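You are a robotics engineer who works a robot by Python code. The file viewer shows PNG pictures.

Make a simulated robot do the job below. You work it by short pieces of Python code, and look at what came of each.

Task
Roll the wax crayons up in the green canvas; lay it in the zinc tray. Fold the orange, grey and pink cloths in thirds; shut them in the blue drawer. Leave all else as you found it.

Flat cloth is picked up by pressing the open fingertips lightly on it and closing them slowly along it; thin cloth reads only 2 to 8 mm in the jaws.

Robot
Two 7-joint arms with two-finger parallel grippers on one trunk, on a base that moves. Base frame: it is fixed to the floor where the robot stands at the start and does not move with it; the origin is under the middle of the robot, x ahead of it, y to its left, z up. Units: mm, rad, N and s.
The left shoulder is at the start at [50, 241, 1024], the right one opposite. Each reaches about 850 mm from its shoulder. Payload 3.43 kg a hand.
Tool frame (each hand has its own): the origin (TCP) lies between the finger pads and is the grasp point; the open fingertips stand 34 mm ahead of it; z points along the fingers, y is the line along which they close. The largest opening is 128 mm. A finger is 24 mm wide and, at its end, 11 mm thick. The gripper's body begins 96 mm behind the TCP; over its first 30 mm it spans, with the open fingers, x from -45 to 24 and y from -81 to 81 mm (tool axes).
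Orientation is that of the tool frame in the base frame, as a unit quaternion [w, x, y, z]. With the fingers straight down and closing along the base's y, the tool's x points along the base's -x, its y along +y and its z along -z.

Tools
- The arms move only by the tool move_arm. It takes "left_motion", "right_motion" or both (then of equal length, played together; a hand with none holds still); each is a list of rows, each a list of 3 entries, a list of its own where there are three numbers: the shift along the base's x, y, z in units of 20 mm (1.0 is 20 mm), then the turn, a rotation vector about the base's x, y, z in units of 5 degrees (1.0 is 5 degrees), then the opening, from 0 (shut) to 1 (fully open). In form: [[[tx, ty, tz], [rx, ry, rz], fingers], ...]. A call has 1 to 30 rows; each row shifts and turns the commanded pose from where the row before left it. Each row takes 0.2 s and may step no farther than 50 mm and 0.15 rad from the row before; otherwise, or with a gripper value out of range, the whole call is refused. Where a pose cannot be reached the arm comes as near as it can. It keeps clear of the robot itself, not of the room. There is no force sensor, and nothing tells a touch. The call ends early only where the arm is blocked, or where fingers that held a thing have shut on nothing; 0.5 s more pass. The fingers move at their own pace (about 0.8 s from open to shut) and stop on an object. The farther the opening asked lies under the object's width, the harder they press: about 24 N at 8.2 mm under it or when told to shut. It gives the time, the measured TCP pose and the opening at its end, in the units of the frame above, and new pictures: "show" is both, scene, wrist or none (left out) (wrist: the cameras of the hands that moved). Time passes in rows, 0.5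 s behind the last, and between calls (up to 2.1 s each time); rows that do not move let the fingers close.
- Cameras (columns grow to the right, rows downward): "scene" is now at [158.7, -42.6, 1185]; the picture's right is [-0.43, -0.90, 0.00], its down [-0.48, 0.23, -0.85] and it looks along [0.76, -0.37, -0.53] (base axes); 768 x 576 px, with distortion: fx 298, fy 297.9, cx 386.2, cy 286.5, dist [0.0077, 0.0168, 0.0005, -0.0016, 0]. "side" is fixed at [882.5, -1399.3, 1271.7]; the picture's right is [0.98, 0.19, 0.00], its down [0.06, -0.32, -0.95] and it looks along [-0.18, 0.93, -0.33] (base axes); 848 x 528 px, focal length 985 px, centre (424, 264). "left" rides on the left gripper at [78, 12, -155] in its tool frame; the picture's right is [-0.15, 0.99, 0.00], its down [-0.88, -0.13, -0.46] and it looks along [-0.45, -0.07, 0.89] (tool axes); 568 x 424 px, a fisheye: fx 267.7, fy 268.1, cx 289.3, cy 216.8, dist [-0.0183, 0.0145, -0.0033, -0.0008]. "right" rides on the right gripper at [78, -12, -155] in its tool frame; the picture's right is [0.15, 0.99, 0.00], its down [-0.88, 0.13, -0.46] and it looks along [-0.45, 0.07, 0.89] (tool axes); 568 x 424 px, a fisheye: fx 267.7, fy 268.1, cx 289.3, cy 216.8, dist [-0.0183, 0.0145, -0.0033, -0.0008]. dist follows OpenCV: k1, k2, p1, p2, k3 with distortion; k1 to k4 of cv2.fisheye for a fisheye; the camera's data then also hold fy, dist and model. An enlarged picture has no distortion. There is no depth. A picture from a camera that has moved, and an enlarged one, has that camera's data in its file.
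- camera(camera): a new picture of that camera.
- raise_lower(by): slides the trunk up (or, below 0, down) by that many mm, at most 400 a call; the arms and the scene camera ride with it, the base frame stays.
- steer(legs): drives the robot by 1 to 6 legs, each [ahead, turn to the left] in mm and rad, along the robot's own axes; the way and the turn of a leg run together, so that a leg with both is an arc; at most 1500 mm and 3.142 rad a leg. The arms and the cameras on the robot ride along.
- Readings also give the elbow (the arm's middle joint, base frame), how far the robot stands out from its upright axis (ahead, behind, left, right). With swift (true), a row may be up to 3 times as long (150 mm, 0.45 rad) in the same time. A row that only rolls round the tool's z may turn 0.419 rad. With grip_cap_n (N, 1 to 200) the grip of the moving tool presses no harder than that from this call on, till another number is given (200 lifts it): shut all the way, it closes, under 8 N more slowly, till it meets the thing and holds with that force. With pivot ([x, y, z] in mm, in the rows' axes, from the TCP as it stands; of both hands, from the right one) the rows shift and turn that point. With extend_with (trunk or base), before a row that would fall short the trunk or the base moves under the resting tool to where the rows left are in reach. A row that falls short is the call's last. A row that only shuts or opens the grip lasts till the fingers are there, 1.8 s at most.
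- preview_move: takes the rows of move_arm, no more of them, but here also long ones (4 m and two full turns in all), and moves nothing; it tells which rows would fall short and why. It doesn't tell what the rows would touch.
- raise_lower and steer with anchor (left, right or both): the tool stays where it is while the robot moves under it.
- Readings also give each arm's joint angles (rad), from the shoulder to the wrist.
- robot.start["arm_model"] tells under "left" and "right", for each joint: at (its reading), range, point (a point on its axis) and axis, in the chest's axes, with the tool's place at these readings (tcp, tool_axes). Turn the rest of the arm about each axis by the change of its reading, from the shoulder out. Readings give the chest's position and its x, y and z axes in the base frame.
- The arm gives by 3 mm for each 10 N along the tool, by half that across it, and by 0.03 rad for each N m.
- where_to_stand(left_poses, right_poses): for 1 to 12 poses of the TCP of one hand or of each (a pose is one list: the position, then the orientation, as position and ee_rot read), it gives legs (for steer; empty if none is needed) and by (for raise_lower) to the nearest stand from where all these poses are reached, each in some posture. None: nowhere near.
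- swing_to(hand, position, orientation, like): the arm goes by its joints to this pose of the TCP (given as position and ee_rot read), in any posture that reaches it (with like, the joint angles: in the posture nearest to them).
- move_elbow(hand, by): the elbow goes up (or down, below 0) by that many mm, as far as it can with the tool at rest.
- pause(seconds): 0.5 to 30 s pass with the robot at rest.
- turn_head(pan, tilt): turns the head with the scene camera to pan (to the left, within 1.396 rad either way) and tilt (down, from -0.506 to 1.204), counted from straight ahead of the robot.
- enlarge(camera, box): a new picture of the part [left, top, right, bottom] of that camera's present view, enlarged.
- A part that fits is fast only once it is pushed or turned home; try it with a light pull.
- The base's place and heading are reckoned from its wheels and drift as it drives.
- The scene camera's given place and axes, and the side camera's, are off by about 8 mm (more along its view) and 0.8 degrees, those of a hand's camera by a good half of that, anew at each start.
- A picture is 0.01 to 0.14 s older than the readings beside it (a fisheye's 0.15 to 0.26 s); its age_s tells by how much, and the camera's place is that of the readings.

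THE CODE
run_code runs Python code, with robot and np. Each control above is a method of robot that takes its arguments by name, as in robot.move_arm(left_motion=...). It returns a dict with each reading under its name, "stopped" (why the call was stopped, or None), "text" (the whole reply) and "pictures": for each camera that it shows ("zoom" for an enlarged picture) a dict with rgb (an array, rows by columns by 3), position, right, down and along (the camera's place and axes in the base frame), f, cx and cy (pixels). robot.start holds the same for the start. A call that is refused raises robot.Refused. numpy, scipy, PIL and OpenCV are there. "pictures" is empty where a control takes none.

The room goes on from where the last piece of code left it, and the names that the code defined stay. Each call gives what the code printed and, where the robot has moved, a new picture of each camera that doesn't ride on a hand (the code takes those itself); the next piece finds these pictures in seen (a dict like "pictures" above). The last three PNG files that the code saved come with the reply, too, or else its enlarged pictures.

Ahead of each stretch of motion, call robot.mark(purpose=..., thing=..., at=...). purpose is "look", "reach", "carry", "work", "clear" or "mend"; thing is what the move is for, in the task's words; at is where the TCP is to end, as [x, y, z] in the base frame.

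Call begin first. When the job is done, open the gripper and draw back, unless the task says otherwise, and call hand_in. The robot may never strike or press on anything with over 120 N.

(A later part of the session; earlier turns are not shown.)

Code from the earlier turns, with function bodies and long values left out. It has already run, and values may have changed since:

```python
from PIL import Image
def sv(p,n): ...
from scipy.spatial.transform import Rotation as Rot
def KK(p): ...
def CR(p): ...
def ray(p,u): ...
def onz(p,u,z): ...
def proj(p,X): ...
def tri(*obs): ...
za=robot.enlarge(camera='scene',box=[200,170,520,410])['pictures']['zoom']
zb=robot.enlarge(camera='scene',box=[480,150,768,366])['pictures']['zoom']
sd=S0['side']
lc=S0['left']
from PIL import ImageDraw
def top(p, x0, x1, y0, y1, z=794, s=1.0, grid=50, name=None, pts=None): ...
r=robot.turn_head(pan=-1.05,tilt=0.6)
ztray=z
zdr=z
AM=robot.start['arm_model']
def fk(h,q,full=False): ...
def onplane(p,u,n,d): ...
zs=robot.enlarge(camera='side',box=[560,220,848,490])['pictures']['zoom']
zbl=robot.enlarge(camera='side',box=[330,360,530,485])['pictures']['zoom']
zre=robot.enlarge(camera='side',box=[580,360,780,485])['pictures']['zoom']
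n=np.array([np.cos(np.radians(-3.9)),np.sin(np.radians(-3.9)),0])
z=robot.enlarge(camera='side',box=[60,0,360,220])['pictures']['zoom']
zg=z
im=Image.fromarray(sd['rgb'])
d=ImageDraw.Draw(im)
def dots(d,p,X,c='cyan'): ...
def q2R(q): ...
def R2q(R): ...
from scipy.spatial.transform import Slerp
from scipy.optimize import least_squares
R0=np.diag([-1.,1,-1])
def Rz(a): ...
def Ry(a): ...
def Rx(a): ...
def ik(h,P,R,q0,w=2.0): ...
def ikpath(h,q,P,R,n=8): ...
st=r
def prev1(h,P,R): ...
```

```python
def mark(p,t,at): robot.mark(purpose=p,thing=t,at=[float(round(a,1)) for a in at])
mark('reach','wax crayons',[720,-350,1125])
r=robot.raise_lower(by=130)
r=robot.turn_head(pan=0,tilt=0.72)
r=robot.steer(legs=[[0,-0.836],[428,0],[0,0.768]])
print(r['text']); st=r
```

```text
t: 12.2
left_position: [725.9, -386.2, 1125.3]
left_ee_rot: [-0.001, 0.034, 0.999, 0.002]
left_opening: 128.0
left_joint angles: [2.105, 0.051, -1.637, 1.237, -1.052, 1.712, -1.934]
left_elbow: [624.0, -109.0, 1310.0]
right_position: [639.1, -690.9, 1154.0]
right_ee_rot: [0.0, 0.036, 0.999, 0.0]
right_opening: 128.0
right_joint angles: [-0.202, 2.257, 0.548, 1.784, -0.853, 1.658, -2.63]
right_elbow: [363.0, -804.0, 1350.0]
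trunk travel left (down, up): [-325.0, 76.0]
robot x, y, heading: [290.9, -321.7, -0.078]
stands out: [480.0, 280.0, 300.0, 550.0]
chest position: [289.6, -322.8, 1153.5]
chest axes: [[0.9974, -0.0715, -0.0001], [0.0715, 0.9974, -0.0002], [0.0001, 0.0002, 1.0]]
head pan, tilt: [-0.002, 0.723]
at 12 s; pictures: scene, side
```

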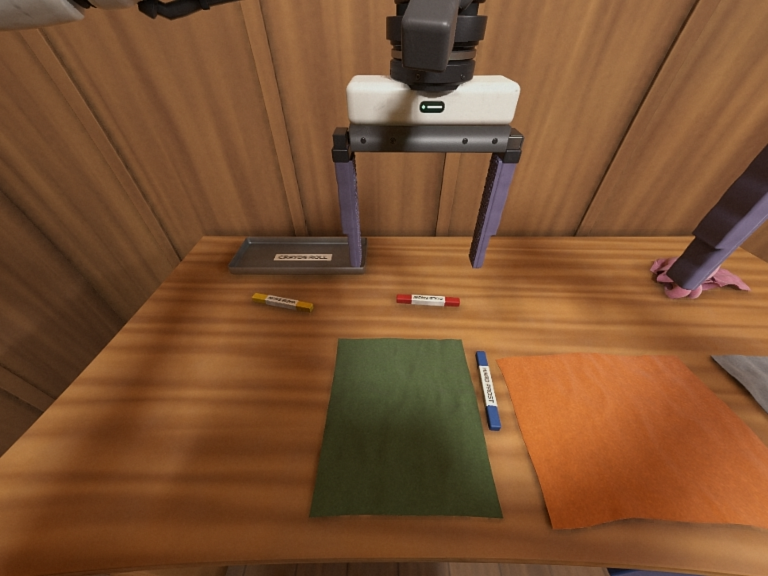

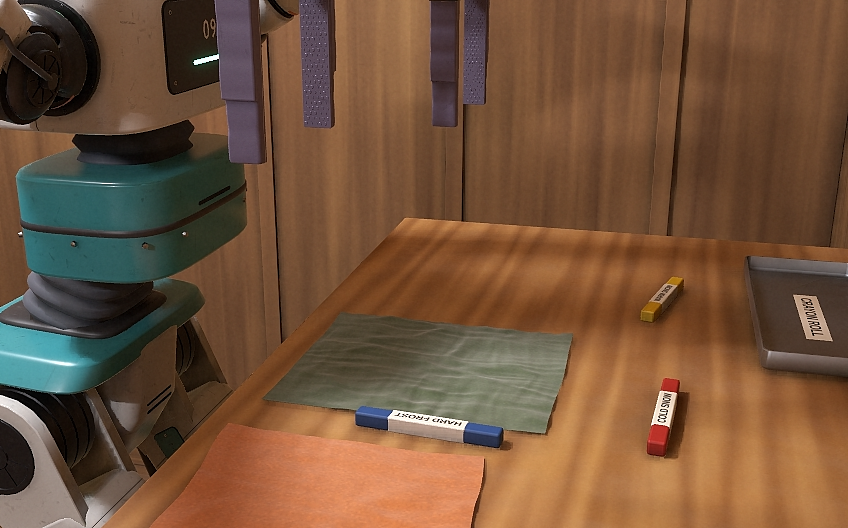

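```python
def zoom(cam,box,name=None):
    p=robot.enlarge(camera=cam,box=[float(b) for b in box])['pictures']['zoom']
    if name: sv(p,name)
    return p
def cam(c,name=None):
    p=robot.camera(camera=c)['pictures'][c]
    if name: sv(p,name)
    return p
stA=st
A1=zoom('scene',[230,110,530,335],'a.png')
A2=zoom('scene',[270,320,590,560],'b.png')
A3=zoom('side',[200,20,520,219],'c.png')
```

```text
at 12 s; pictures: a.png, b.png, c.png
```

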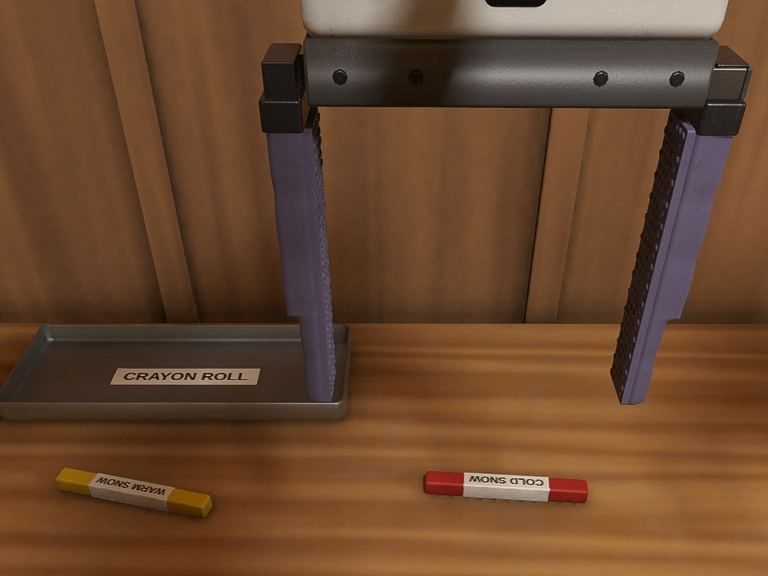

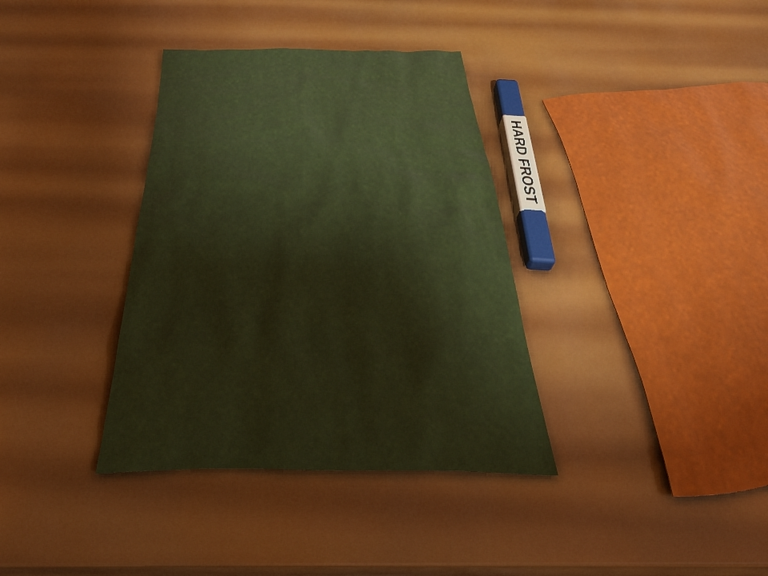

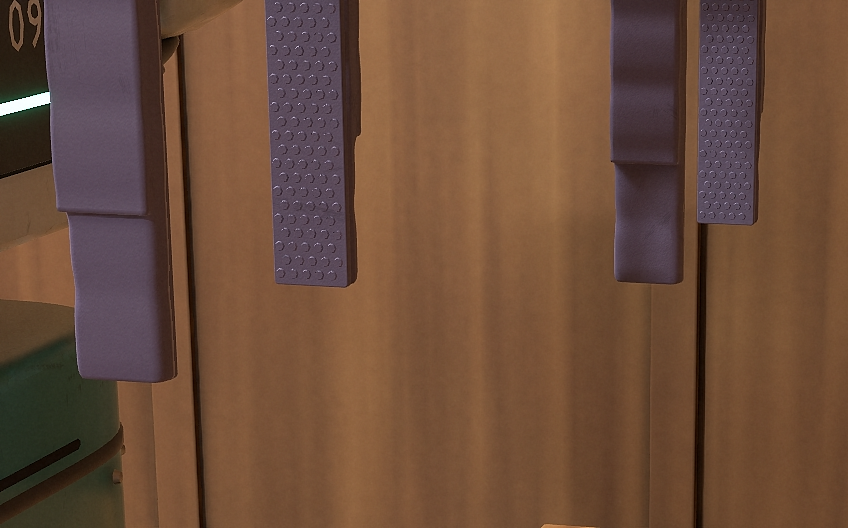

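```python
AL=cam('left');AR=cam('right')
AL2=zoom('left',[120,70,460,324],'a.png');AR2=zoom('right',[120,70,460,324],'b.png')
A4=zoom('side',[200,290,600,539-11],'c.png')
print({a:b for a,b in AL2.items() if a!='rgb'},AL2['rgb'].shape)
```

```text
{'position': array([ 648.8, -369.4, 1281.4]), 'right': array([0.21, 0.98, 0.  ]), 'down': array([ 0.87, -0.19,  0.45]), 'along': array([ 0.44, -0.09, -0.89]), 'f': 333.1, 'cx': 282.1, 'cy': 322.8, 'age_s': 0.227} (568, 568, 3)
at 12 s; pictures: a.png, b.png, c.png
```

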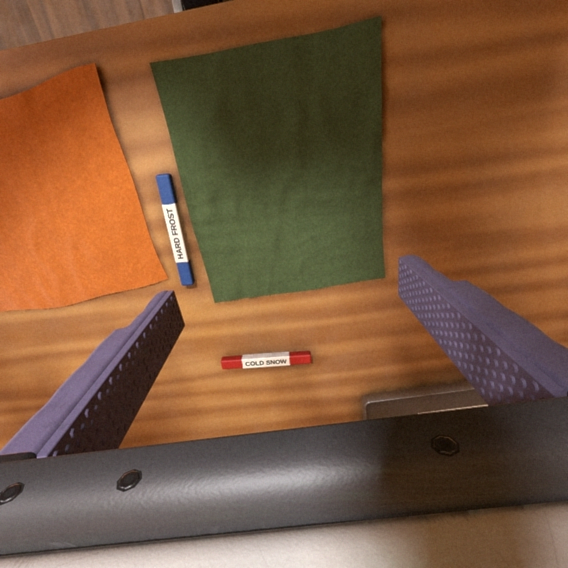

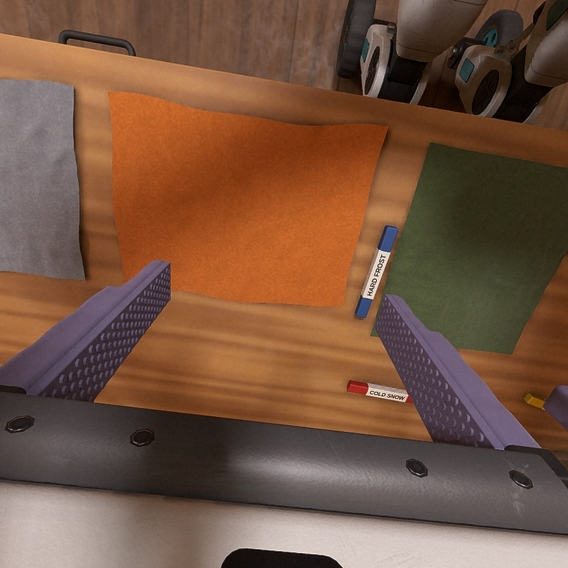

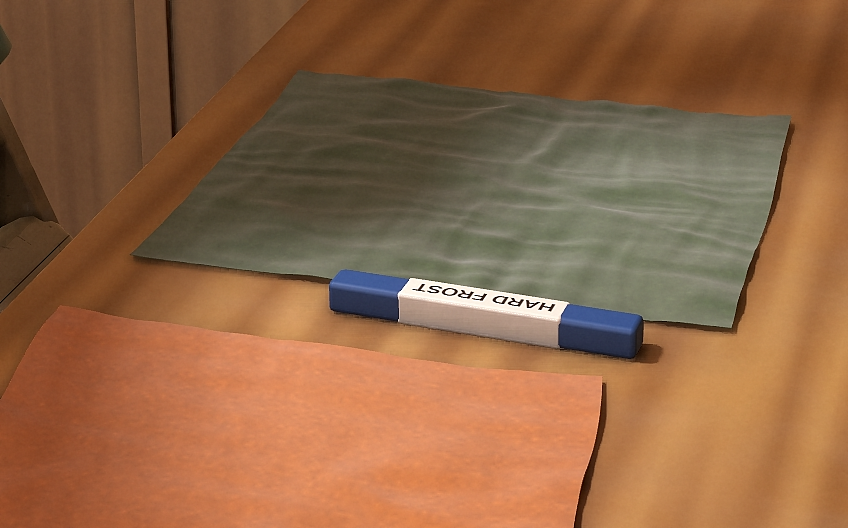

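```python
def tool(s,h,p): return np.array(s[h+'_position'])+q2R(s[h+'_ee_rot'])@np.array(p,float)
s0=robot.start
CAL={c:np.zeros(6) for c in ('scene','side','left','right')}
def cor(p,c,d=None):
    d=CAL[c] if d is None else d
    C=CR(p);U,_,Vt=np.linalg.svd(C);C=U@Vt;C2=C@Rot.from_rotvec(np.radians(d[3:])).as_matrix()
    q=dict(p);q['position']=np.array(p['position'])+C@d[:3];q['right'],q['down'],q['along']=C2.T;return q
def pj(p,X):
    c=(np.array(X,float)-p['position'])@CR(p); return np.array([p['f']*c[0]/c[2]+p['cx'],p['f']*c[1]/c[2]+p['cy']])
FID=[] # cam, pic, px, known 3D, stand
for c,p,s,h,L,k in [
 ('scene',A1,stA,'left',[((621,404),(12,-64)),((611,378),(-12,-64)),((331,402),(12,64)),((337,377),(-12,64))],1),
 ('side',A3,stA,'right',[((276,283),(12,64)),((348,287),(-12,64))],1),
 ('side',A3,stA,'left',[((697,222),(12,64)),((753,224),(-12,64))],1),
 ('side',zg,s0,'right',[((355,415),(12,64)),((398,417),(-12,64))],0),
 ('side',zg,s0,'left',[((656,351),(12,64)),((693,353),(-12,64))],0),
 ('left',AL2,stA,'left',[((400,258),(12,64)),((399,292),(-12,64)),((174,291),(12,-64)),((185,325),(-12,-64))],1),
 ('right',AR2,stA,'right',[((170,263),(12,-64)),((171,298),(-12,-64)),((385,295),(12,64)),((376,331),(-12,64))],1),
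 ('scene',za,s0,'left',[((312,370),(12,-64)),((297,340),(-12,-64))],0),
 ('scene',zb,s0,'right',[((257,332),(12,-64)),((217,312),(-12,-64))],0)]:
    for u,t in L: FID.append((c,p,u,tool(s,h,[t[0],t[1],34]),k))
PIC={'A2':('scene',A2,1),'A4':('side',A4,1),'AL':('left',AL2,1),'AR':('right',AR2,1),'za':('scene',za,0),'zb':('scene',zb,0)}
PT={'gNL':dict(A2=(97,473),A4=(298,71),AL=(381,16),za=(448,393)),
'gNR':dict(A2=(557,475),A4=(133,254),AL=(150,63),AR=(430,143),za=(711,325)),
'gFL':dict(A2=(163,49),A4=(791,117),AL=(385,277),AR=(513,354),za=(352,227)),
'gFR':dict(A2=(461,52),A4=(733,327),AL=(215,302),AR=(371,335),za=(554,193)),
'oNL':dict(A2=(673,496),A4=(62,306),AL=(95,63),AR=(388,126),zb=(133,404)),
'oFL':dict(A2=(543,99),A4=(601,376),AL=(166,280),AR=(345,305),za=(617,202)),
'oNR':dict(AR=(109,93),zb=(405,321)),'rNL':dict(AR=(74,85),zb=(435,313))}
names=list(PT);cams=list(CAL)
X0=np.array([tri(*[(PIC[k][1],u) for k,u in PT[n].items()])[0] for n in names])
def to0(X,dr): return Rz(dr[2])@(X-[290,-322,0])+[290+dr[0],-322+dr[1],0]
def res(v):
    D={c:v[6*i:6*i+6] for i,c in enumerate(cams)};dr=v[24:27];X=v[27:].reshape(-1,3);o=[]
    for c,p,u,P,k in FID:
        if c=='side' and k==1: P=to0(P,dr)
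        o+=list((pj(cor(p,c,D[c]),P)-u)/2)
    for n,P in zip(names,X):
        for k,u in PT[n].items():
            c,p,sk=PIC[k];Q=to0(P,dr) if (sk==0 or c=='side') else P
            o+=list((pj(cor(p,c,D[c]),Q)-u)/1.2)
    for c in cams:
        s=1 if c in('scene','side') else .55
        o+=list(D[c]/(np.array([4.5,4.5,7,.46,.46,.46])*s))
    o+=list(dr/[10,10,1]); o+=list((X[:,2]-X[:,2].mean())/1.5)
    return np.array(o)
s=least_squares(res,np.r_[np.zeros(27),X0.ravel()])
for i,c in enumerate(cams): CAL[c]=s.x[6*i:6*i+6];print(c,CAL[c])
DR=s.x[24:27];print('drift',DR,'rms',np.sqrt(np.mean(s.fun**2)),np.abs(s.fun).max())
XP=dict(zip(names,s.x[27:].reshape(-1,3)));print(XP)
cov=np.linalg.inv(s.jac.T@s.jac);print(np.sqrt(np.diag(cov))[27:33])
```

```text
scene [-1.06  0.74 -6.58 -0.22 -0.4  -0.73]
side [ 0.55 -3.97 11.48  0.38 -0.06 -0.03]
left [-2.98  1.34 10.37 -0.1  -0.1   0.22]
right [ 2.29 -1.66  1.79 -0.06 -0.03 -0.19]
drift [0.02 8.22 0.2 ] rms 0.7347435665817947 2.7574327252009425
{'gNL': array([ 549.25, -238.79,  800.81]), 'gNR': array([ 533.49, -498.67,  800.95]), 'gFL': array([ 850.03, -258.45,  801.3 ]), 'gFR': array([ 834.06, -518.86,  800.62]), 'oNL': array([ 519.92, -559.36,  801.95]), 'oFL': array([ 780.01, -575.29,  801.04]), 'oNR': array([ 512.54, -918.19,  801.87]), 'rNL': array([ 508.27, -960.2 ,  802.74])}
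[0.89 0.85 0.97 0.73 0.84 0.96]
at 12 s; pictures: none, as the robot has not moved
```

```python
TH=-3.8
def W(p): return Rz(TH)@np.array(p,float)      # table axes -> base
def Tb(p): return np.array(p,float)@Rz(TH)     # base -> table axes
def fixside(p):
    q=cor(p,'side');Ri=Rz(-DR[2])
    q['position']=Ri@(q['position']-[290+DR[0],-322+DR[1],0])+[290,-322,0]
    for k in('right','down','along'): q[k]=Ri@q[k]
    return q
def T_(p,c):
    q=fixside(p) if c=='side' else cor(p,c)
    for k in('position','right','down','along'): q[k]=Tb(q[k])
    return q
def Z(c,box,name=None): return T_(zoom(c,box,name),c)
def C(c,name=None): return T_(cam(c,name),c)
for n in XP: print(n,Tb(XP[n]))
print('robot',Tb(st['chest position']))
p=Z('scene',[220,220,480,415])
top(p,900,1300,-520,150,z=817,s=1.6,name='a.png')
p=Z('scene',[400,330,560,450]);top(p,650,880,-600,-400,z=817,s=4,grid=20,name='b.png')
p=Z('side',[560,220,848,490]);top(p,900,1300,-520,150,z=817,s=1.6,name='c.png');
```

```text
gNL [ 563.87 -201.87  800.81]
gNR [ 565.37 -462.22  800.95]
gFL [ 865.29 -201.54  801.3 ]
gFR [ 866.61 -462.44  800.62]
oNL [ 555.85 -523.68  801.95]
oFL [ 816.42 -522.33  801.04]
oNR [ 572.26 -882.2   801.87]
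rNL [ 570.79 -924.4   802.74]
robot [ 310.36 -302.9  1153.5 ]
at 12 s; pictures: a.png, b.png, c.png
```

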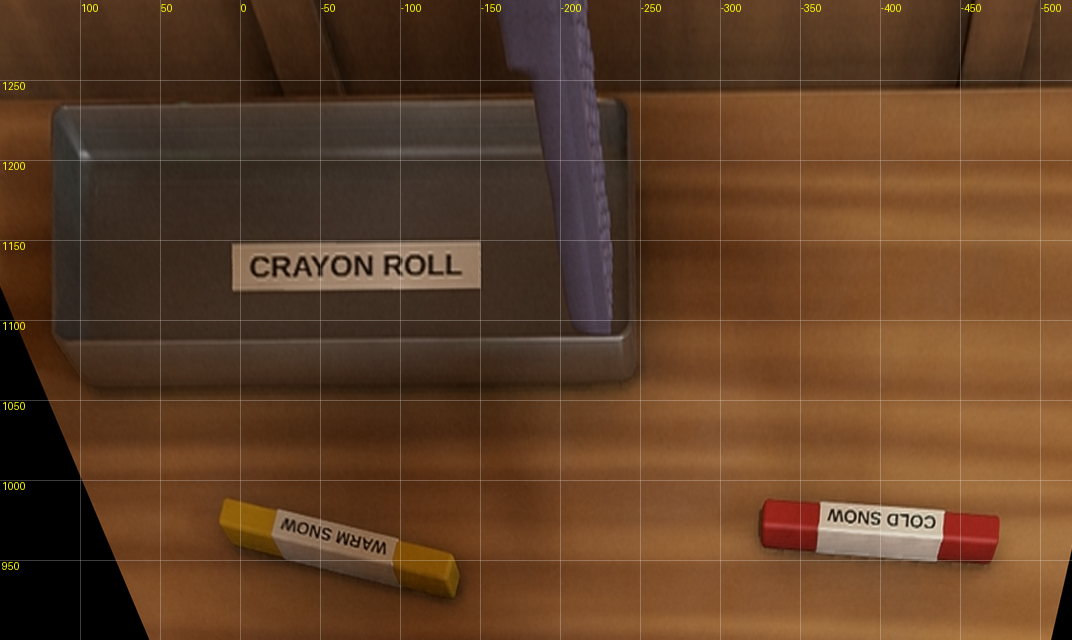

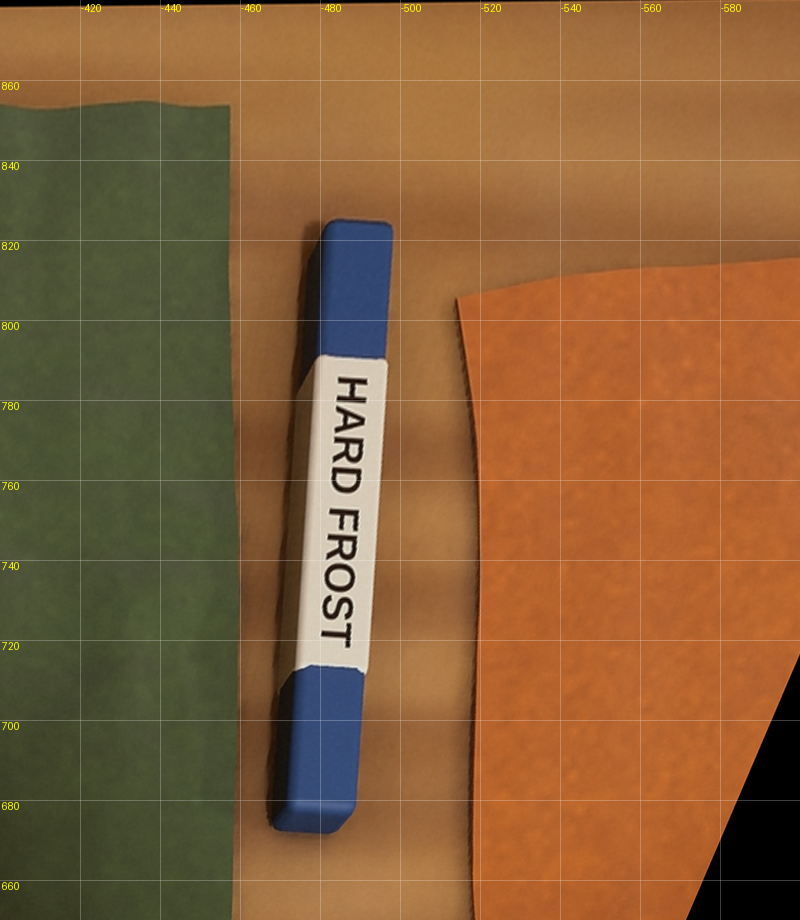

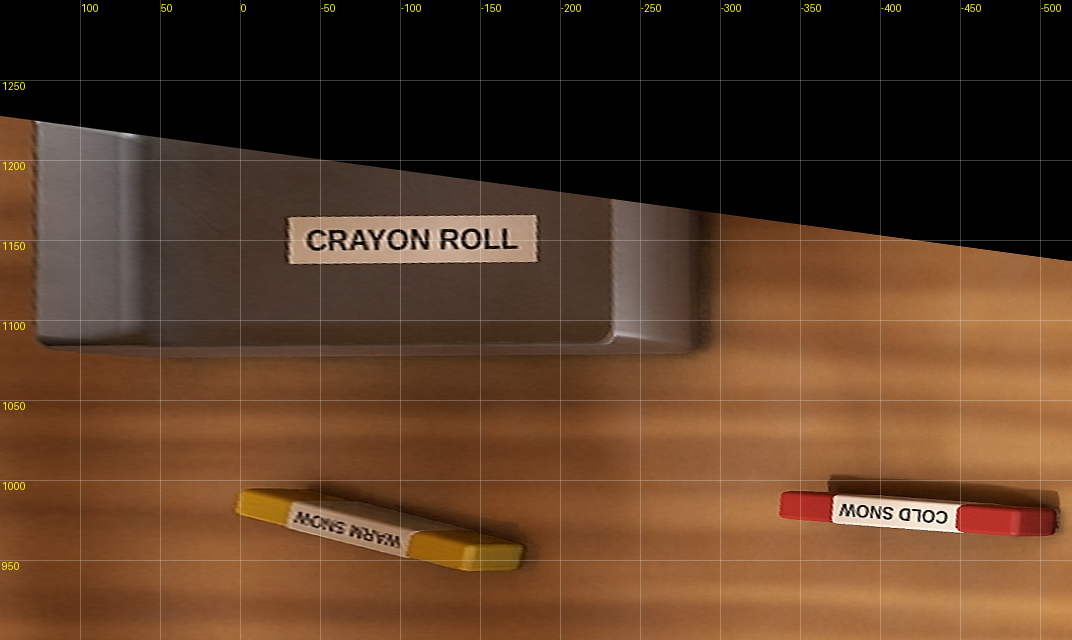

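```python
zr=T_(zre,'side');zl=T_(zbl,'side')
pr=Z('scene',[385,275,475,342.5]);sv(pr,'a.png')
print('red end',onplane(zr,[(325,343),(323,406),(284,370),(366,375)],[0,1,0],-475))
print('blue side',onplane(zl,[(247,247),(247,301),(567,303),(567,351)],[0,1,0],-495.5))
def ORI(yaw=0,pitch=0,roll=0):
    "table axes: yaw about z from the default; pitch>0 points the fingers away (+u); roll>0 points them to the left (+v)"
    return Rx(roll)@Ry(-pitch)@Rz(yaw)@R0
def chest(s=None):
    s=s or st; return np.array(s['chest position']),np.array(s['chest axes']).T
def tcp_b(tip,R): Rb=Rz(TH)@R; return W(tip)-34*Rb[:,2],Rb
def ikT(h,tip,R,q0,path=False,base=None):
    c,A=base or chest();P,Rb=tcp_b(tip,R)
    if path: return ikpath(h,q0,A.T@(P-c),A.T@Rb)
    q=np.array(q0,float)
    for i in range(4): q,e=ik(h,A.T@(P-c),A.T@Rb,q)
    return q,e
print(ORI(0,20)[:,2],ORI(0,0,20)[:,2])
rng=np.random.default_rng(0);lo,hi=np.array(AM['right']['range']).T
seenq=[]
for i in range(60):
    q,e=ikT('right',[940,-401,900],ORI(86,9),rng.uniform(lo,hi))
    if e<1 and q[0]>0.5: seenq.append((q,fk('right',q,True)[2][3]))
for q,el in sorted(seenq,key=lambda a:(a[0][5]>0,a[0][2])): print(q,el)
print(ikT('left',[940,-60,900],ORI(77.5,5),st['left_joint angles'],True))
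```

```text
red end [[ 973.83 -475.    813.34]
 [ 974.56 -475.    797.45]
 [ 965.38 -475.    805.33]
 [ 983.33 -475.    806.57]]
blue side [[ 714.31 -495.5   813.95]
 [ 714.14 -495.5   799.72]
 [ 791.24 -495.5   809.56]
 [ 791.41 -495.5   797.12]]
[ 0.34  0.   -0.94] [ 0.    0.34 -0.94]
[ 1.79  0.17 -2.    0.98  1.87 -1.27 -0.76] [ 352.65 -276.39   60.44]
[ 1.56  0.21 -1.51  0.98  1.42 -1.5  -0.74] [ 357.16 -287.46   -0.63]
[ 1.34  0.14 -1.02  0.98  0.97 -1.73 -0.83] [ 353.49 -268.57  -60.27]
[ 1.29  0.11 -0.89  0.98  0.85 -1.78 -0.87] [ 351.19 -258.84  -73.95]
[ 1.21  0.02 -0.66  0.98  0.6  -1.86 -0.97] [ 345.44 -235.68  -95.84]
[ 1.16 -0.05 -0.49  0.98  0.41 -1.9  -1.05] [ 340.34 -215.87 -107.52]
[ 1.13 -0.11 -0.36  0.98  0.25 -1.93 -1.12] [ 335.89 -198.9  -113.94]
[ 1.12 -0.13 -0.32  0.98  0.21 -1.93 -1.14] [ 334.57 -193.93 -115.28]
[ 2.   -0.   -2.55  0.98 -0.68  1.04  2.21] [ 338.46 -228.81  114.63]
[ 2.   -0.   -2.55  0.98 -0.68  1.04  2.21] [ 338.46 -228.81  114.63]
[ 1.94  0.07 -2.35  0.98 -0.91  1.11  2.29] [ 344.62 -250.02   98.06]
[ 1.78  0.18 -1.95  0.98 -1.31  1.29  2.39] [ 353.39 -278.44   55.28]
[ 1.59  0.21 -1.57  0.98 -1.66  1.48  2.4 ] [ 357.06 -287.58    7.17]
[ 1.45  0.19 -1.26  0.98 -1.94  1.62  2.37] [ 356.38 -281.59  -31.45]
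[ 1.14 -0.09 -0.4   0.98 -2.84  1.92  2.04] [ 337.37 -204.33 -112.09]
[ 1.14 -0.09 -0.4   0.98 -2.84  1.92  2.04] [ 337.37 -204.33 -112.09]
[ 1.1  -0.35  0.1   0.98  2.84  1.92  1.76] [ 319.08 -136.77 -114.91]
[ 1.1  -0.35  0.1   0.98  2.84  1.92  1.76] [ 319.08 -136.77 -114.91]
[ 1.1  -0.35  0.1   0.98  2.84  1.92  1.76] [ 319.08 -136.77 -114.91]
[ 1.1  -0.38  0.16  0.98  2.77  1.91  1.73] [ 316.82 -128.64 -112.5 ]
[ 1.1  -0.38  0.16  0.98  2.77  1.91  1.73] [ 316.82 -128.64 -112.5 ]
[ 1.1  -0.38  0.16  0.98  2.77  1.91  1.73] [ 316.82 -128.64 -112.5 ]
[ 1.1  -0.38  0.16  0.98  2.77  1.91  1.73] [ 316.82 -128.64 -112.5 ]
(array([ 1.79,  0.46, -1.99,  1.  , -1.27,  1.34, -1.31]), np.float64(0.005517661066669262))
at 12 s; pictures: a.png
```

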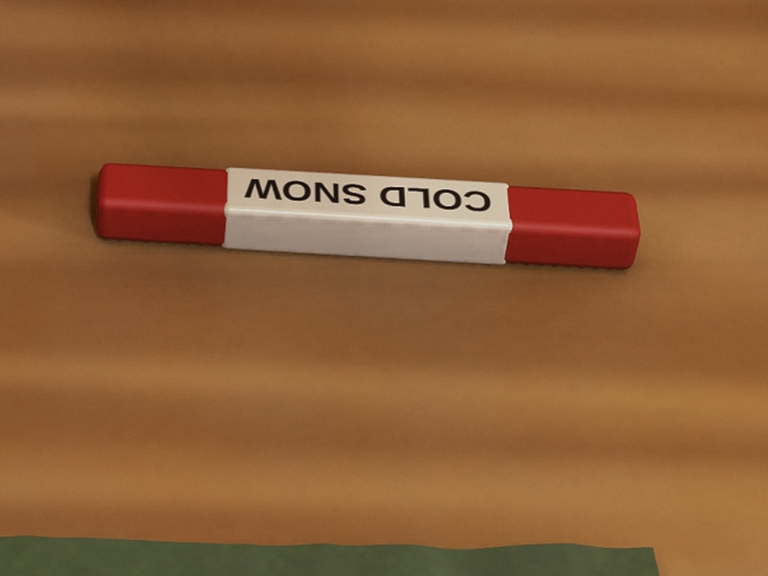

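```python
from scipy.interpolate import PchipInterpolator
CMD={}
def sync(h,s=None,op=None):
    s=s or st;Rb=q2R(s[h+'_ee_rot']);CMD[h]=[Tb(np.array(s[h+'_position'])+34*Rb[:,2]),Rz(-TH)@Rb,s[h+'_opening'] if op is None else op]
def meas(h,s=None):
    s=s or st;Rb=q2R(s[h+'_ee_rot']);return Tb(np.array(s[h+'_position'])+34*Rb[:,2]),Rz(-TH)@Rb
def build(L=None,R=None,v=40,w=7.5,n=None,smooth=True):
    "waypoints (fingertip centre in table axes, orientation, opening mm); None keeps. Returns rows and poses per hand."
    H={h:p for h,p in (('left',L),('right',R)) if p}
    K=len(next(iter(H.values())));full={}
    for h,p in H.items():
        assert len(p)==K;cur=list(CMD[h]);f=[cur]
        for wp in p:
            wp=wp or (None,None,None)
            cur=[cur[0] if wp[0] is None else np.array(wp[0],float),cur[1] if wp[1] is None else wp[1],cur[2] if wp[2] is None else wp[2]];f.append(cur)
        full[h]=f
    N=[]
    for k in range(K):
        m=1
        for f in full.values():
            a,b=f[k],f[k+1]
            dist=np.linalg.norm((b[0]-34*b[1][:,2])-(a[0]-34*a[1][:,2]))
            ang=np.degrees(Rot.from_matrix(b[1]@a[1].T).magnitude())
            m=max(m,int(np.ceil(dist/v-1e-6)),int(np.ceil(ang/w-1e-6)))
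        if n and n[k]: m=max(n[k],1) if n[k]>0 and n[k]>=m else m
        N.append(m)
    for it in range(20):
        T=np.r_[0,np.cumsum(N)];ts=np.arange(1,T[-1]+1);rows={};poses={};bad=None
        for h,f in full.items():
            PP=np.array([a[0] for a in f])
            P=PchipInterpolator(T,PP)(ts) if smooth and K>1 else np.stack([np.interp(ts,T,PP[:,i]) for i in range(3)],1)
            RR=Slerp(T,Rot.from_matrix([a[1] for a in f]))(ts).as_matrix();O=np.interp(ts,T,[a[2] for a in f])
            p0,r0=tcp_b(f[0][0],f[0][1]);rows[h]=[];poses[h]=[]
            for t,p,rr,o in zip(ts,P,RR,O):
                p1,r1=tcp_b(p,rr);rv=Rot.from_matrix(r1@r0.T).as_rotvec()
                if np.linalg.norm(p1-p0)>49 or np.linalg.norm(rv)>.148: bad=int(np.searchsorted(T,t)-1)
                rows[h].append([[float(a) for a in (p1-p0)/20],[float(a) for a in np.degrees(rv)/5],float(np.clip(o/128,0,1))]);poses[h].append([p,rr,o]);p0,r0=p1,r1
        if bad is None: return rows,poses
        N[bad]+=1
def rep(hs=('left','right')):
    for h in hs:
        p,R_=meas(h);print(h,'tip',p,'err',p-CMD[h][0],'ang %.1f'%np.degrees(Rot.from_matrix(R_@CMD[h][1].T).magnitude()),'open',st[h+'_opening'],'q',np.array(st[h+'_joint angles']))
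def pre(L=None,R=None,**k):
    rows,_=build(L,R,**k);n=len(next(iter(rows.values())))
    if n>30:
        g=int(np.ceil(n/30));new={}
        for h,rs in rows.items():
            new[h]=[]
            for i in range(0,n,g):
                ch=rs[i:i+g];rt=Rot.identity()
                for a in ch: rt=Rot.from_rotvec(np.radians(np.array(a[1])*5))*rt
                new[h].append([[float(x) for x in np.sum([a[0] for a in ch],0)],[float(x) for x in np.degrees(rt.as_rotvec())/5],ch[-1][2]])
        rows=new
    t=robot.preview_move(**{h+'_motion':x for h,x in rows.items()})['text'];print(n,'rows:',t);return 'every row is in reach' in t
def go(L=None,R=None,extra=None,check=True,**k):
    global st
    if check and not pre(L,R,**k): raise RuntimeError('out of reach')
    rows,poses=build(L,R,**k);n=len(next(iter(rows.values())))
    for i in range(0,n,30):
        st=robot.move_arm(**{h+'_motion':x[i:i+30] for h,x in rows.items()},**(extra or {}))
        for h in rows: CMD[h]=poses[h][min(i+30,n)-1]
        if st['stopped']:
            print('STOPPED',st['stopped']);rep(rows)
            for h in rows: sync(h,op=CMD[h][2])
            raise RuntimeError('stopped')
    rep(rows)
def mk(p,t,tip,R=None): mark(p,t,tcp_b(tip,ORI() if R is None else R)[0])
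sync('left');sync('right')
RY=ORI(77.5,5);RR_=ORI(86.1,9)
mk('reach','wax crayons',[958,-60,880],RY)
go(L=[([958,-60,880],RY,36)])
P,Rb=tcp_b([962,-401,890],RR_)
mk('reach','wax crayons',[962,-401,890],RR_)
st=robot.swing_to(hand='right',position=[float(a) for a in P],orientation=R2q(Rb),like=[1.79,0.17,-2.0,0.8,1.87,-1.3,-0.76])
print(st['text']);sync('right');rep()
cl=C('left','a.png');cr=C('right','b.png')
```

```text
11 rows: every row is in reach
left tip [957.62 -60.42 880.22] err [-0.38 -0.42  0.22] ang 0.4 open 35.7 q [ 1.72  0.39 -1.96  0.84 -1.28  1.34 -1.39]
t: 20.5
left_position: [948.7, -123.2, 914.2]
left_ee_rot: [0.033, -0.599, 0.8, -0.029]
left_opening: 35.7
left_joint angles: [1.717, 0.396, -1.96, 0.843, -1.279, 1.339, -1.382]
left_elbow: [654.0, -4.0, 1189.0]
right_position: [928.0, -463.1, 923.4]
right_ee_rot: [0.055, -0.656, 0.75, -0.057]
right_opening: 128.0
right_joint angles: [1.696, 0.113, -1.881, 0.791, 1.77, -1.326, -0.85]
right_elbow: [629.0, -605.0, 1186.0]
trunk travel left (down, up): [-325.0, 76.0]
robot x, y, heading: [290.9, -321.7, -0.078]
stands out: [730.0, 280.0, 410.0, 330.0]
chest position: [289.6, -322.9, 1153.4]
chest axes: [[0.9975, -0.0711, 0.0], [0.0711, 0.9975, 0.0], [0.0, 0.0, 1.0]]
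head pan, tilt: [-0.002, 0.723]
left tip [957.76 -60.09 880.33] err [-0.24 -0.09  0.33] ang 0.1 open 35.7 q [ 1.72  0.4  -1.96  0.84 -1.28  1.34 -1.38]
right tip [ 962.02 -400.68  889.83] err [0. 0. 0.] ang 0.0 open 128.0 q [ 1.7   0.11 -1.88  0.79  1.77 -1.33 -0.85]
at 21 s; pictures: scene, side, a.png, b.png
```

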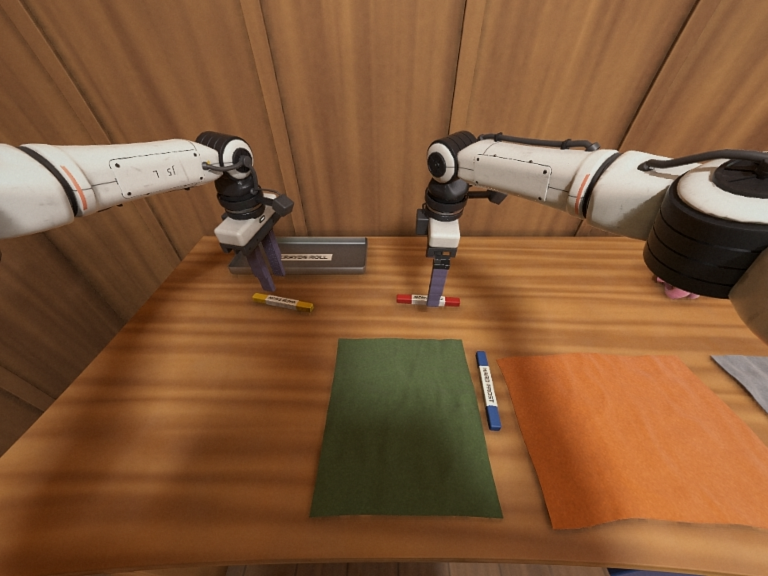

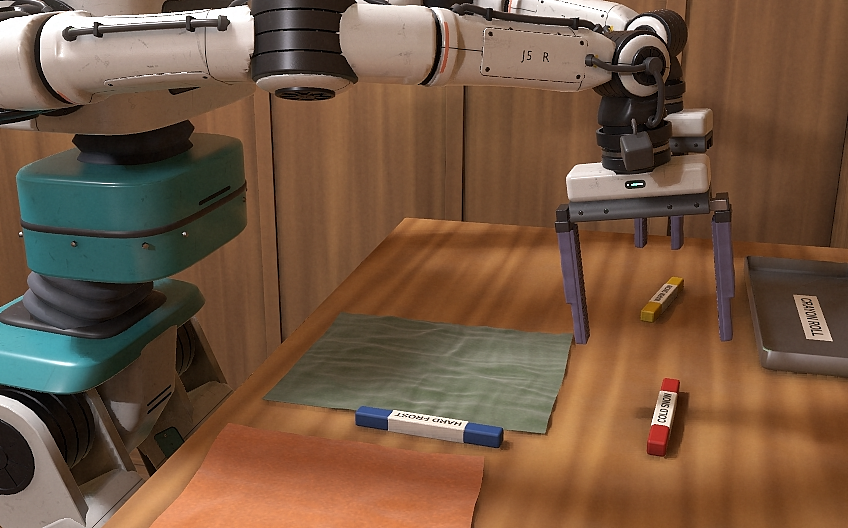

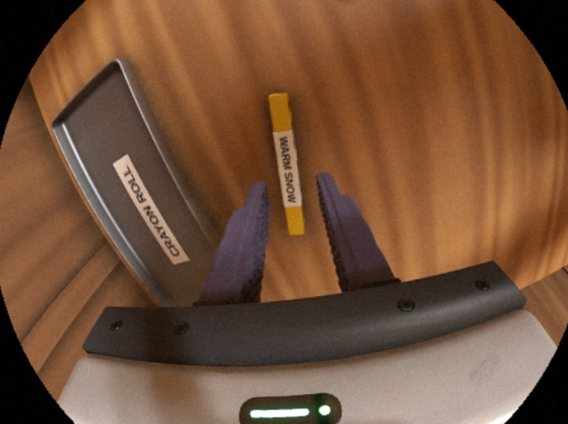

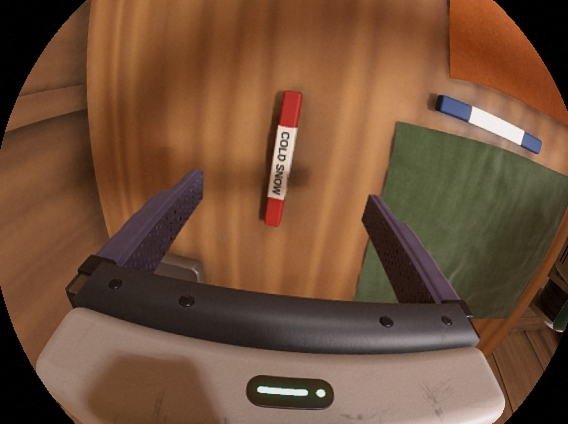

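```python
print('yellow',onz(cl,[(278,94),(296,234)],813.5))
print('red',onz(cr,[(293,92),(272,225)],813.5))
print('gFR',onz(cr,[(396,121)],800.5), tri((cr,(396,121)),(T_(A2,'scene'),(461,52))))
print('oFL',onz(cr,[(449,77)],800.5), tri((cr,(449,77)),(T_(A2,'scene'),(543,99))))
print('tray rim',onz(cl,[(119,60),(54,124)],820),onz(cl,[(131,155),(188,260)],802))
```

```text
yellow [[ 950.45 -128.54  813.5 ]
 [ 987.05   13.89  813.5 ]]
red [[ 975.69 -478.01  813.5 ]
 [ 986.78 -331.45  813.5 ]]
gFR [ 870.46 -463.77  800.5 ] (array([ 869.34, -464.  ,  796.54]), array([0.47, 0.47]))
oFL [ 819.84 -523.36  800.5 ] (array([ 819.08, -523.44,  798.53]), array([0.24, 0.24]))
tray rim [[1084.84 -240.02  820.  ]
 [1227.47 -239.72  820.  ]] [[1137.83 -141.03  802.  ]
 [1143.58   15.29  802.  ]]
at 21 s; pictures: none, as the robot has not moved
```

```python
RY=ORI(76.5,5);RR_=ORI(86,9)
mk('reach','wax crayons',[980,-402.5,805],RR_)
go(L=[([966,-59,835],RY,34),([968.7,-59,805.5],RY,34),(None,None,0)],
   R=[([976,-402.5,835],RR_,36),([980.7,-402.5,805.5],RR_,34),(None,None,0)],n=[4,3,3])
Z('side',[560,230,800,480],'a.png');
```

```text
10 rows: every row is in reach
left tip [968.4  -58.89 805.82] err [-0.3   0.11  0.32] ang 0.3 open 0.0 q [ 1.56  0.32 -1.95  0.67 -1.29  1.24 -1.48]
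right tip [ 980.84 -402.19  806.2 ] err [0.14 0.31 0.7 ] ang 0.4 open 17.0 q [ 1.5  -0.02 -1.85  0.47  1.72 -1.24 -1.01]
at 24 s; pictures: scene, side, a.png
```

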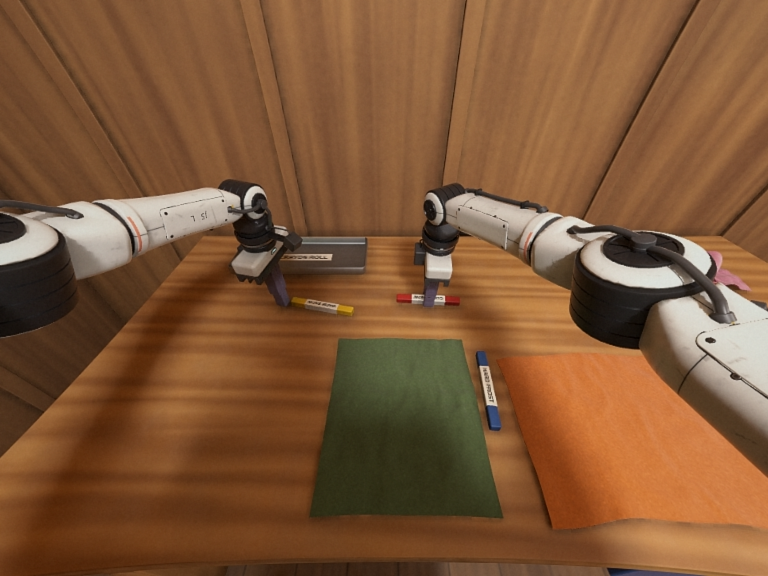

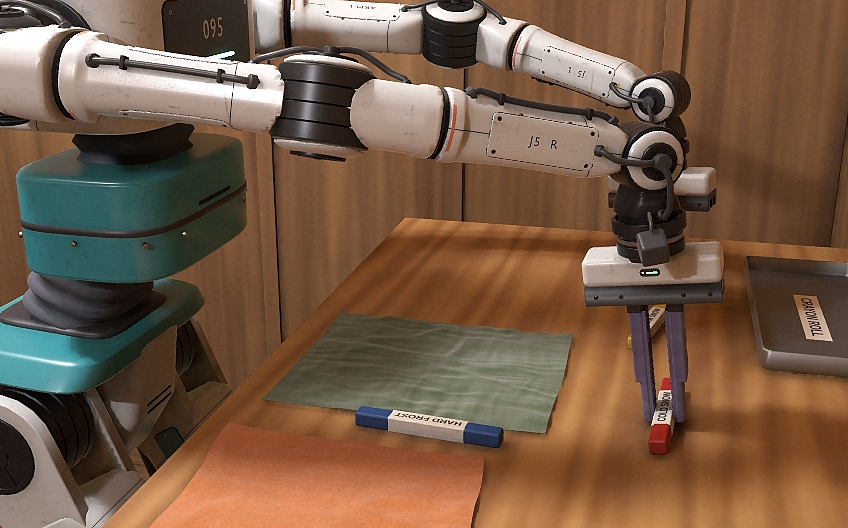

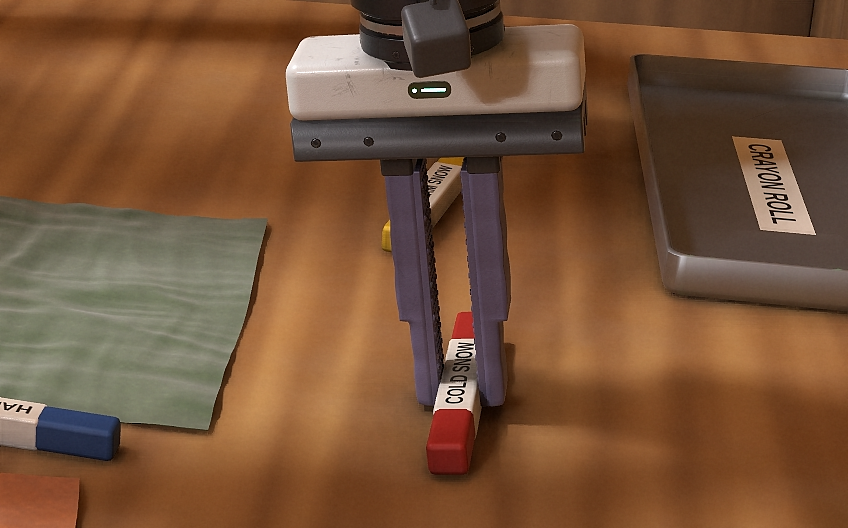

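```python
cl=Z('left',[170,10,400,260],'a.png');cr=Z('right',[170,40,400,290],'b.png')
p=Z('scene',[250,255,370,345]);top(p,880,1030,-280,0,z=813.5,s=3.5,grid=20,name='c.png');
```

```text
at 24 s; pictures: a.png, b.png, c.png
```

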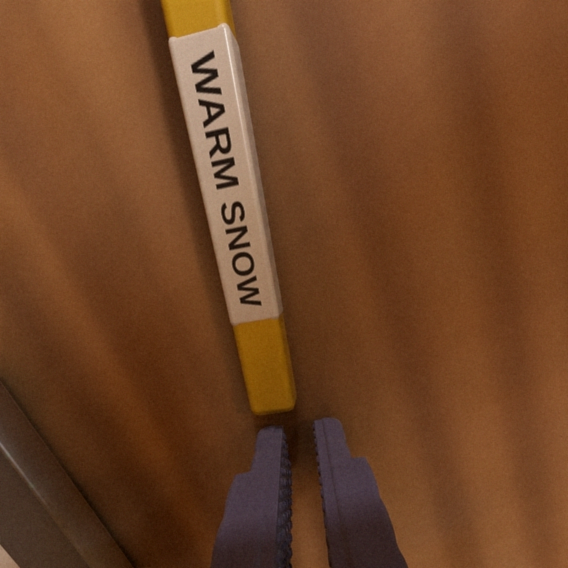

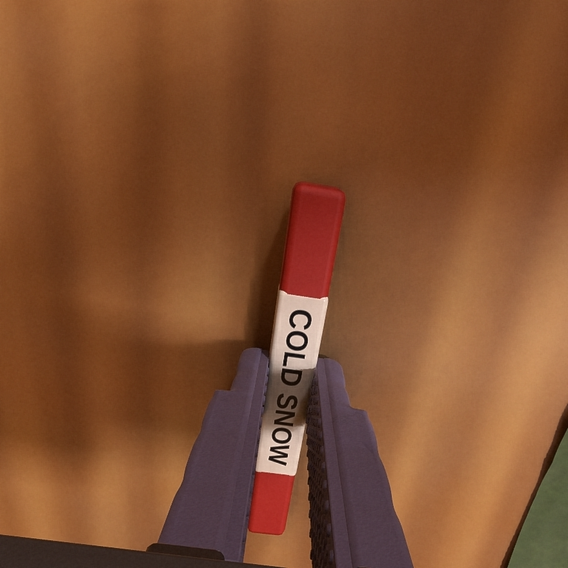

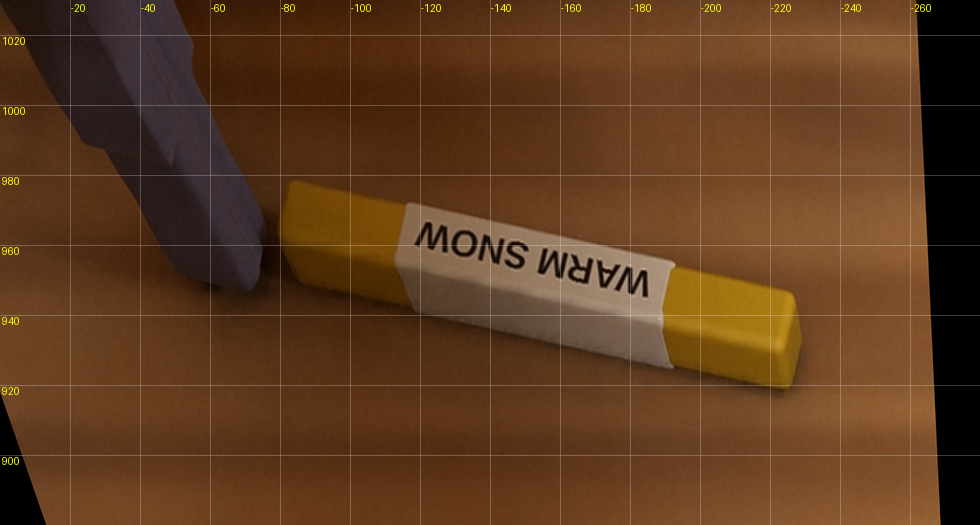

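```python
RY=ORI(77.5,2.5)
mk('mend','wax crayons',[954,-153,835],RY)
go(L=[([966,-66,832],None,20),([954,-153,835],RY,34)],R=[([976,-402.5,825],None,None),([950,-440,865],None,None)],n=[2,4],extra=dict(grip_cap_n=9))
cl=Z('left',[170,10,400,290],'a.png');cr=Z('right',[170,40,400,290],'b.png')
p=Z('scene',[250,255,370,345]);top(p,880,1030,-280,0,z=813.5,s=3.5,grid=20,name='c.png');
```

```text
6 rows: every row is in reach
left tip [ 953.73 -153.34  835.43] err [-0.27 -0.34  0.43] ang 0.4 open 34.2 q [ 1.62  0.14 -1.99  0.65 -1.23  1.33 -1.32]
right tip [ 949.33 -439.91  865.  ] err [-0.67  0.09 -0.  ] ang 0.6 open 17.3 q [ 1.7   0.26 -1.92  0.97  1.76 -1.26 -0.83]
at 25 s; pictures: scene, side, a.png, b.png, c.png
```

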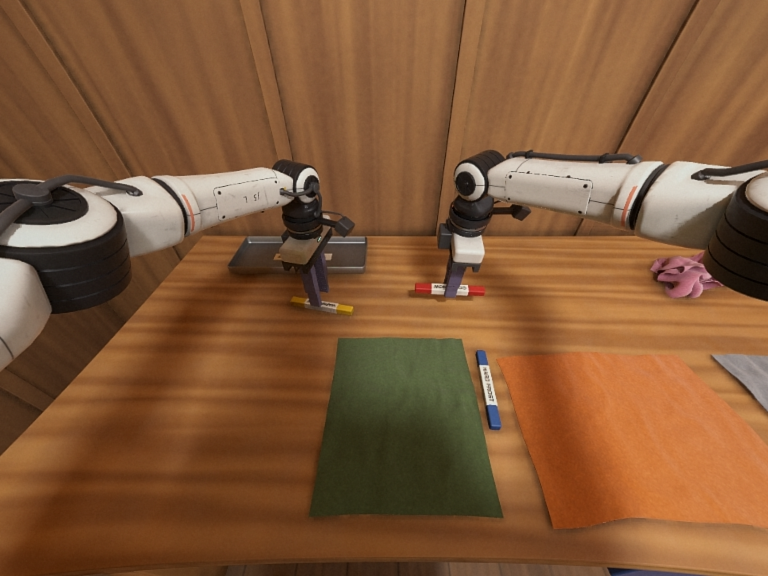

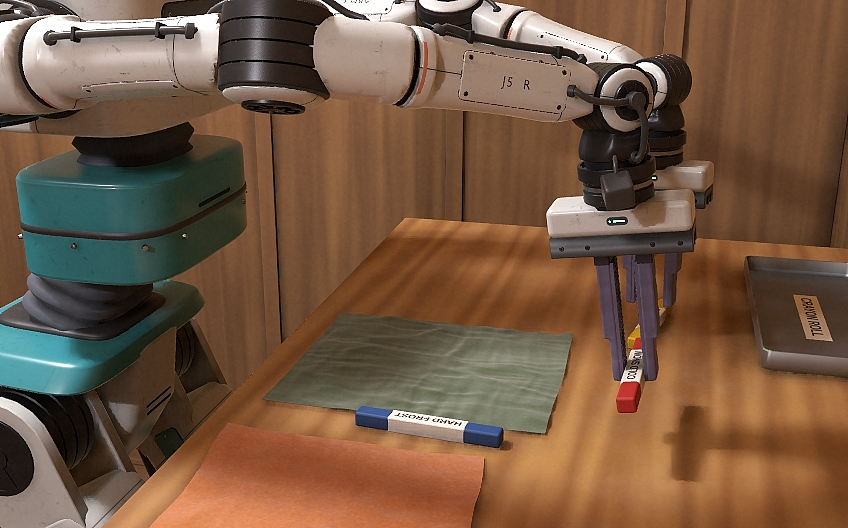

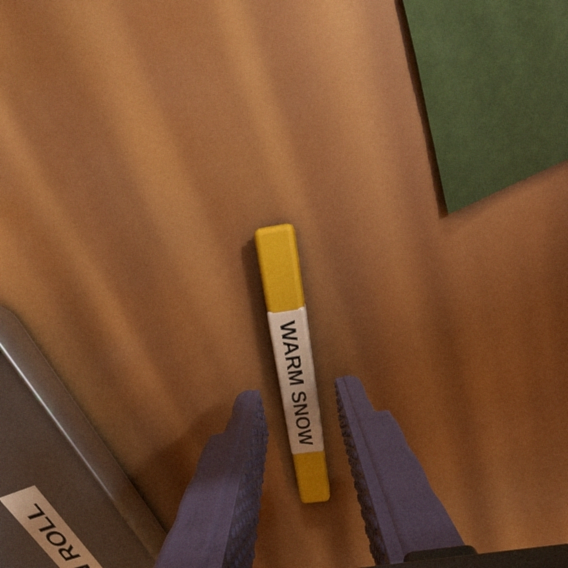

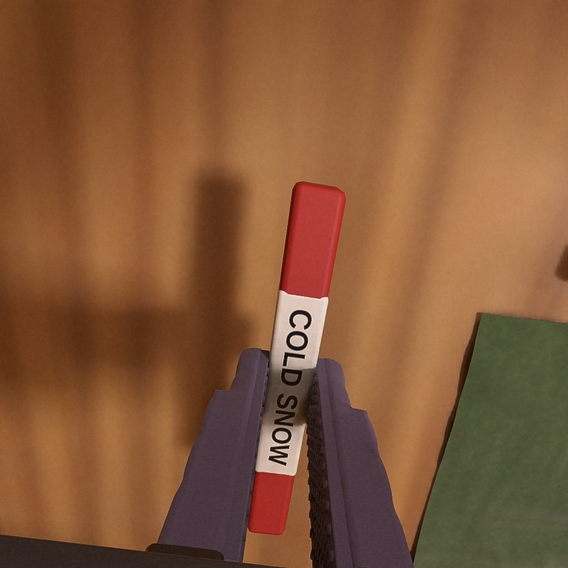

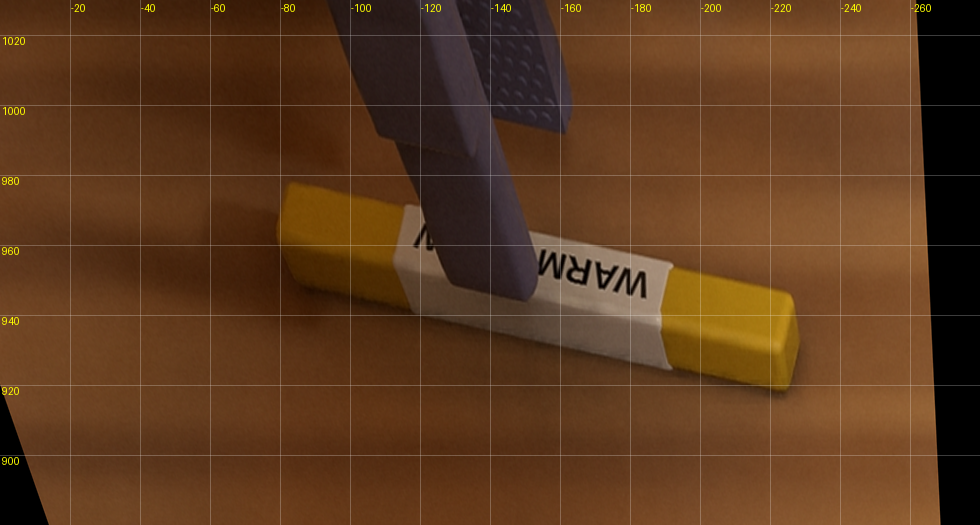

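```python
e=onz(cl,[(275,226),(316,501)],813.5);print(e,e.mean(0))
c=e.mean(0);ang=np.degrees(np.arctan2(e[1,0]-e[0,0],e[1,1]-e[0,1]));print(ang)
RY=ORI(90-(ang+12.7)/2,2.5)
mk('reach','wax crayons',[c[0],c[1],802.5],RY)
go(L=[([c[0]+.5,c[1],802.5],RY,30),(None,None,0)],n=[3,1],extra=dict(grip_cap_n=9))
cl=Z('left',[170,10,400,290],'a.png');
```

```text
[[ 937.68 -227.4   813.5 ]
 [ 970.74  -82.9   813.5 ]] [ 954.21 -155.15  813.5 ]
12.885318174215133
4 rows: every row is in reach
left tip [ 954.44 -155.02  803.14] err [-0.28  0.13  0.64] ang 0.3 open 17.5 q [ 1.56  0.12 -2.    0.62 -1.25  1.28 -1.33]
at 28 s; pictures: scene, side, a.png
```

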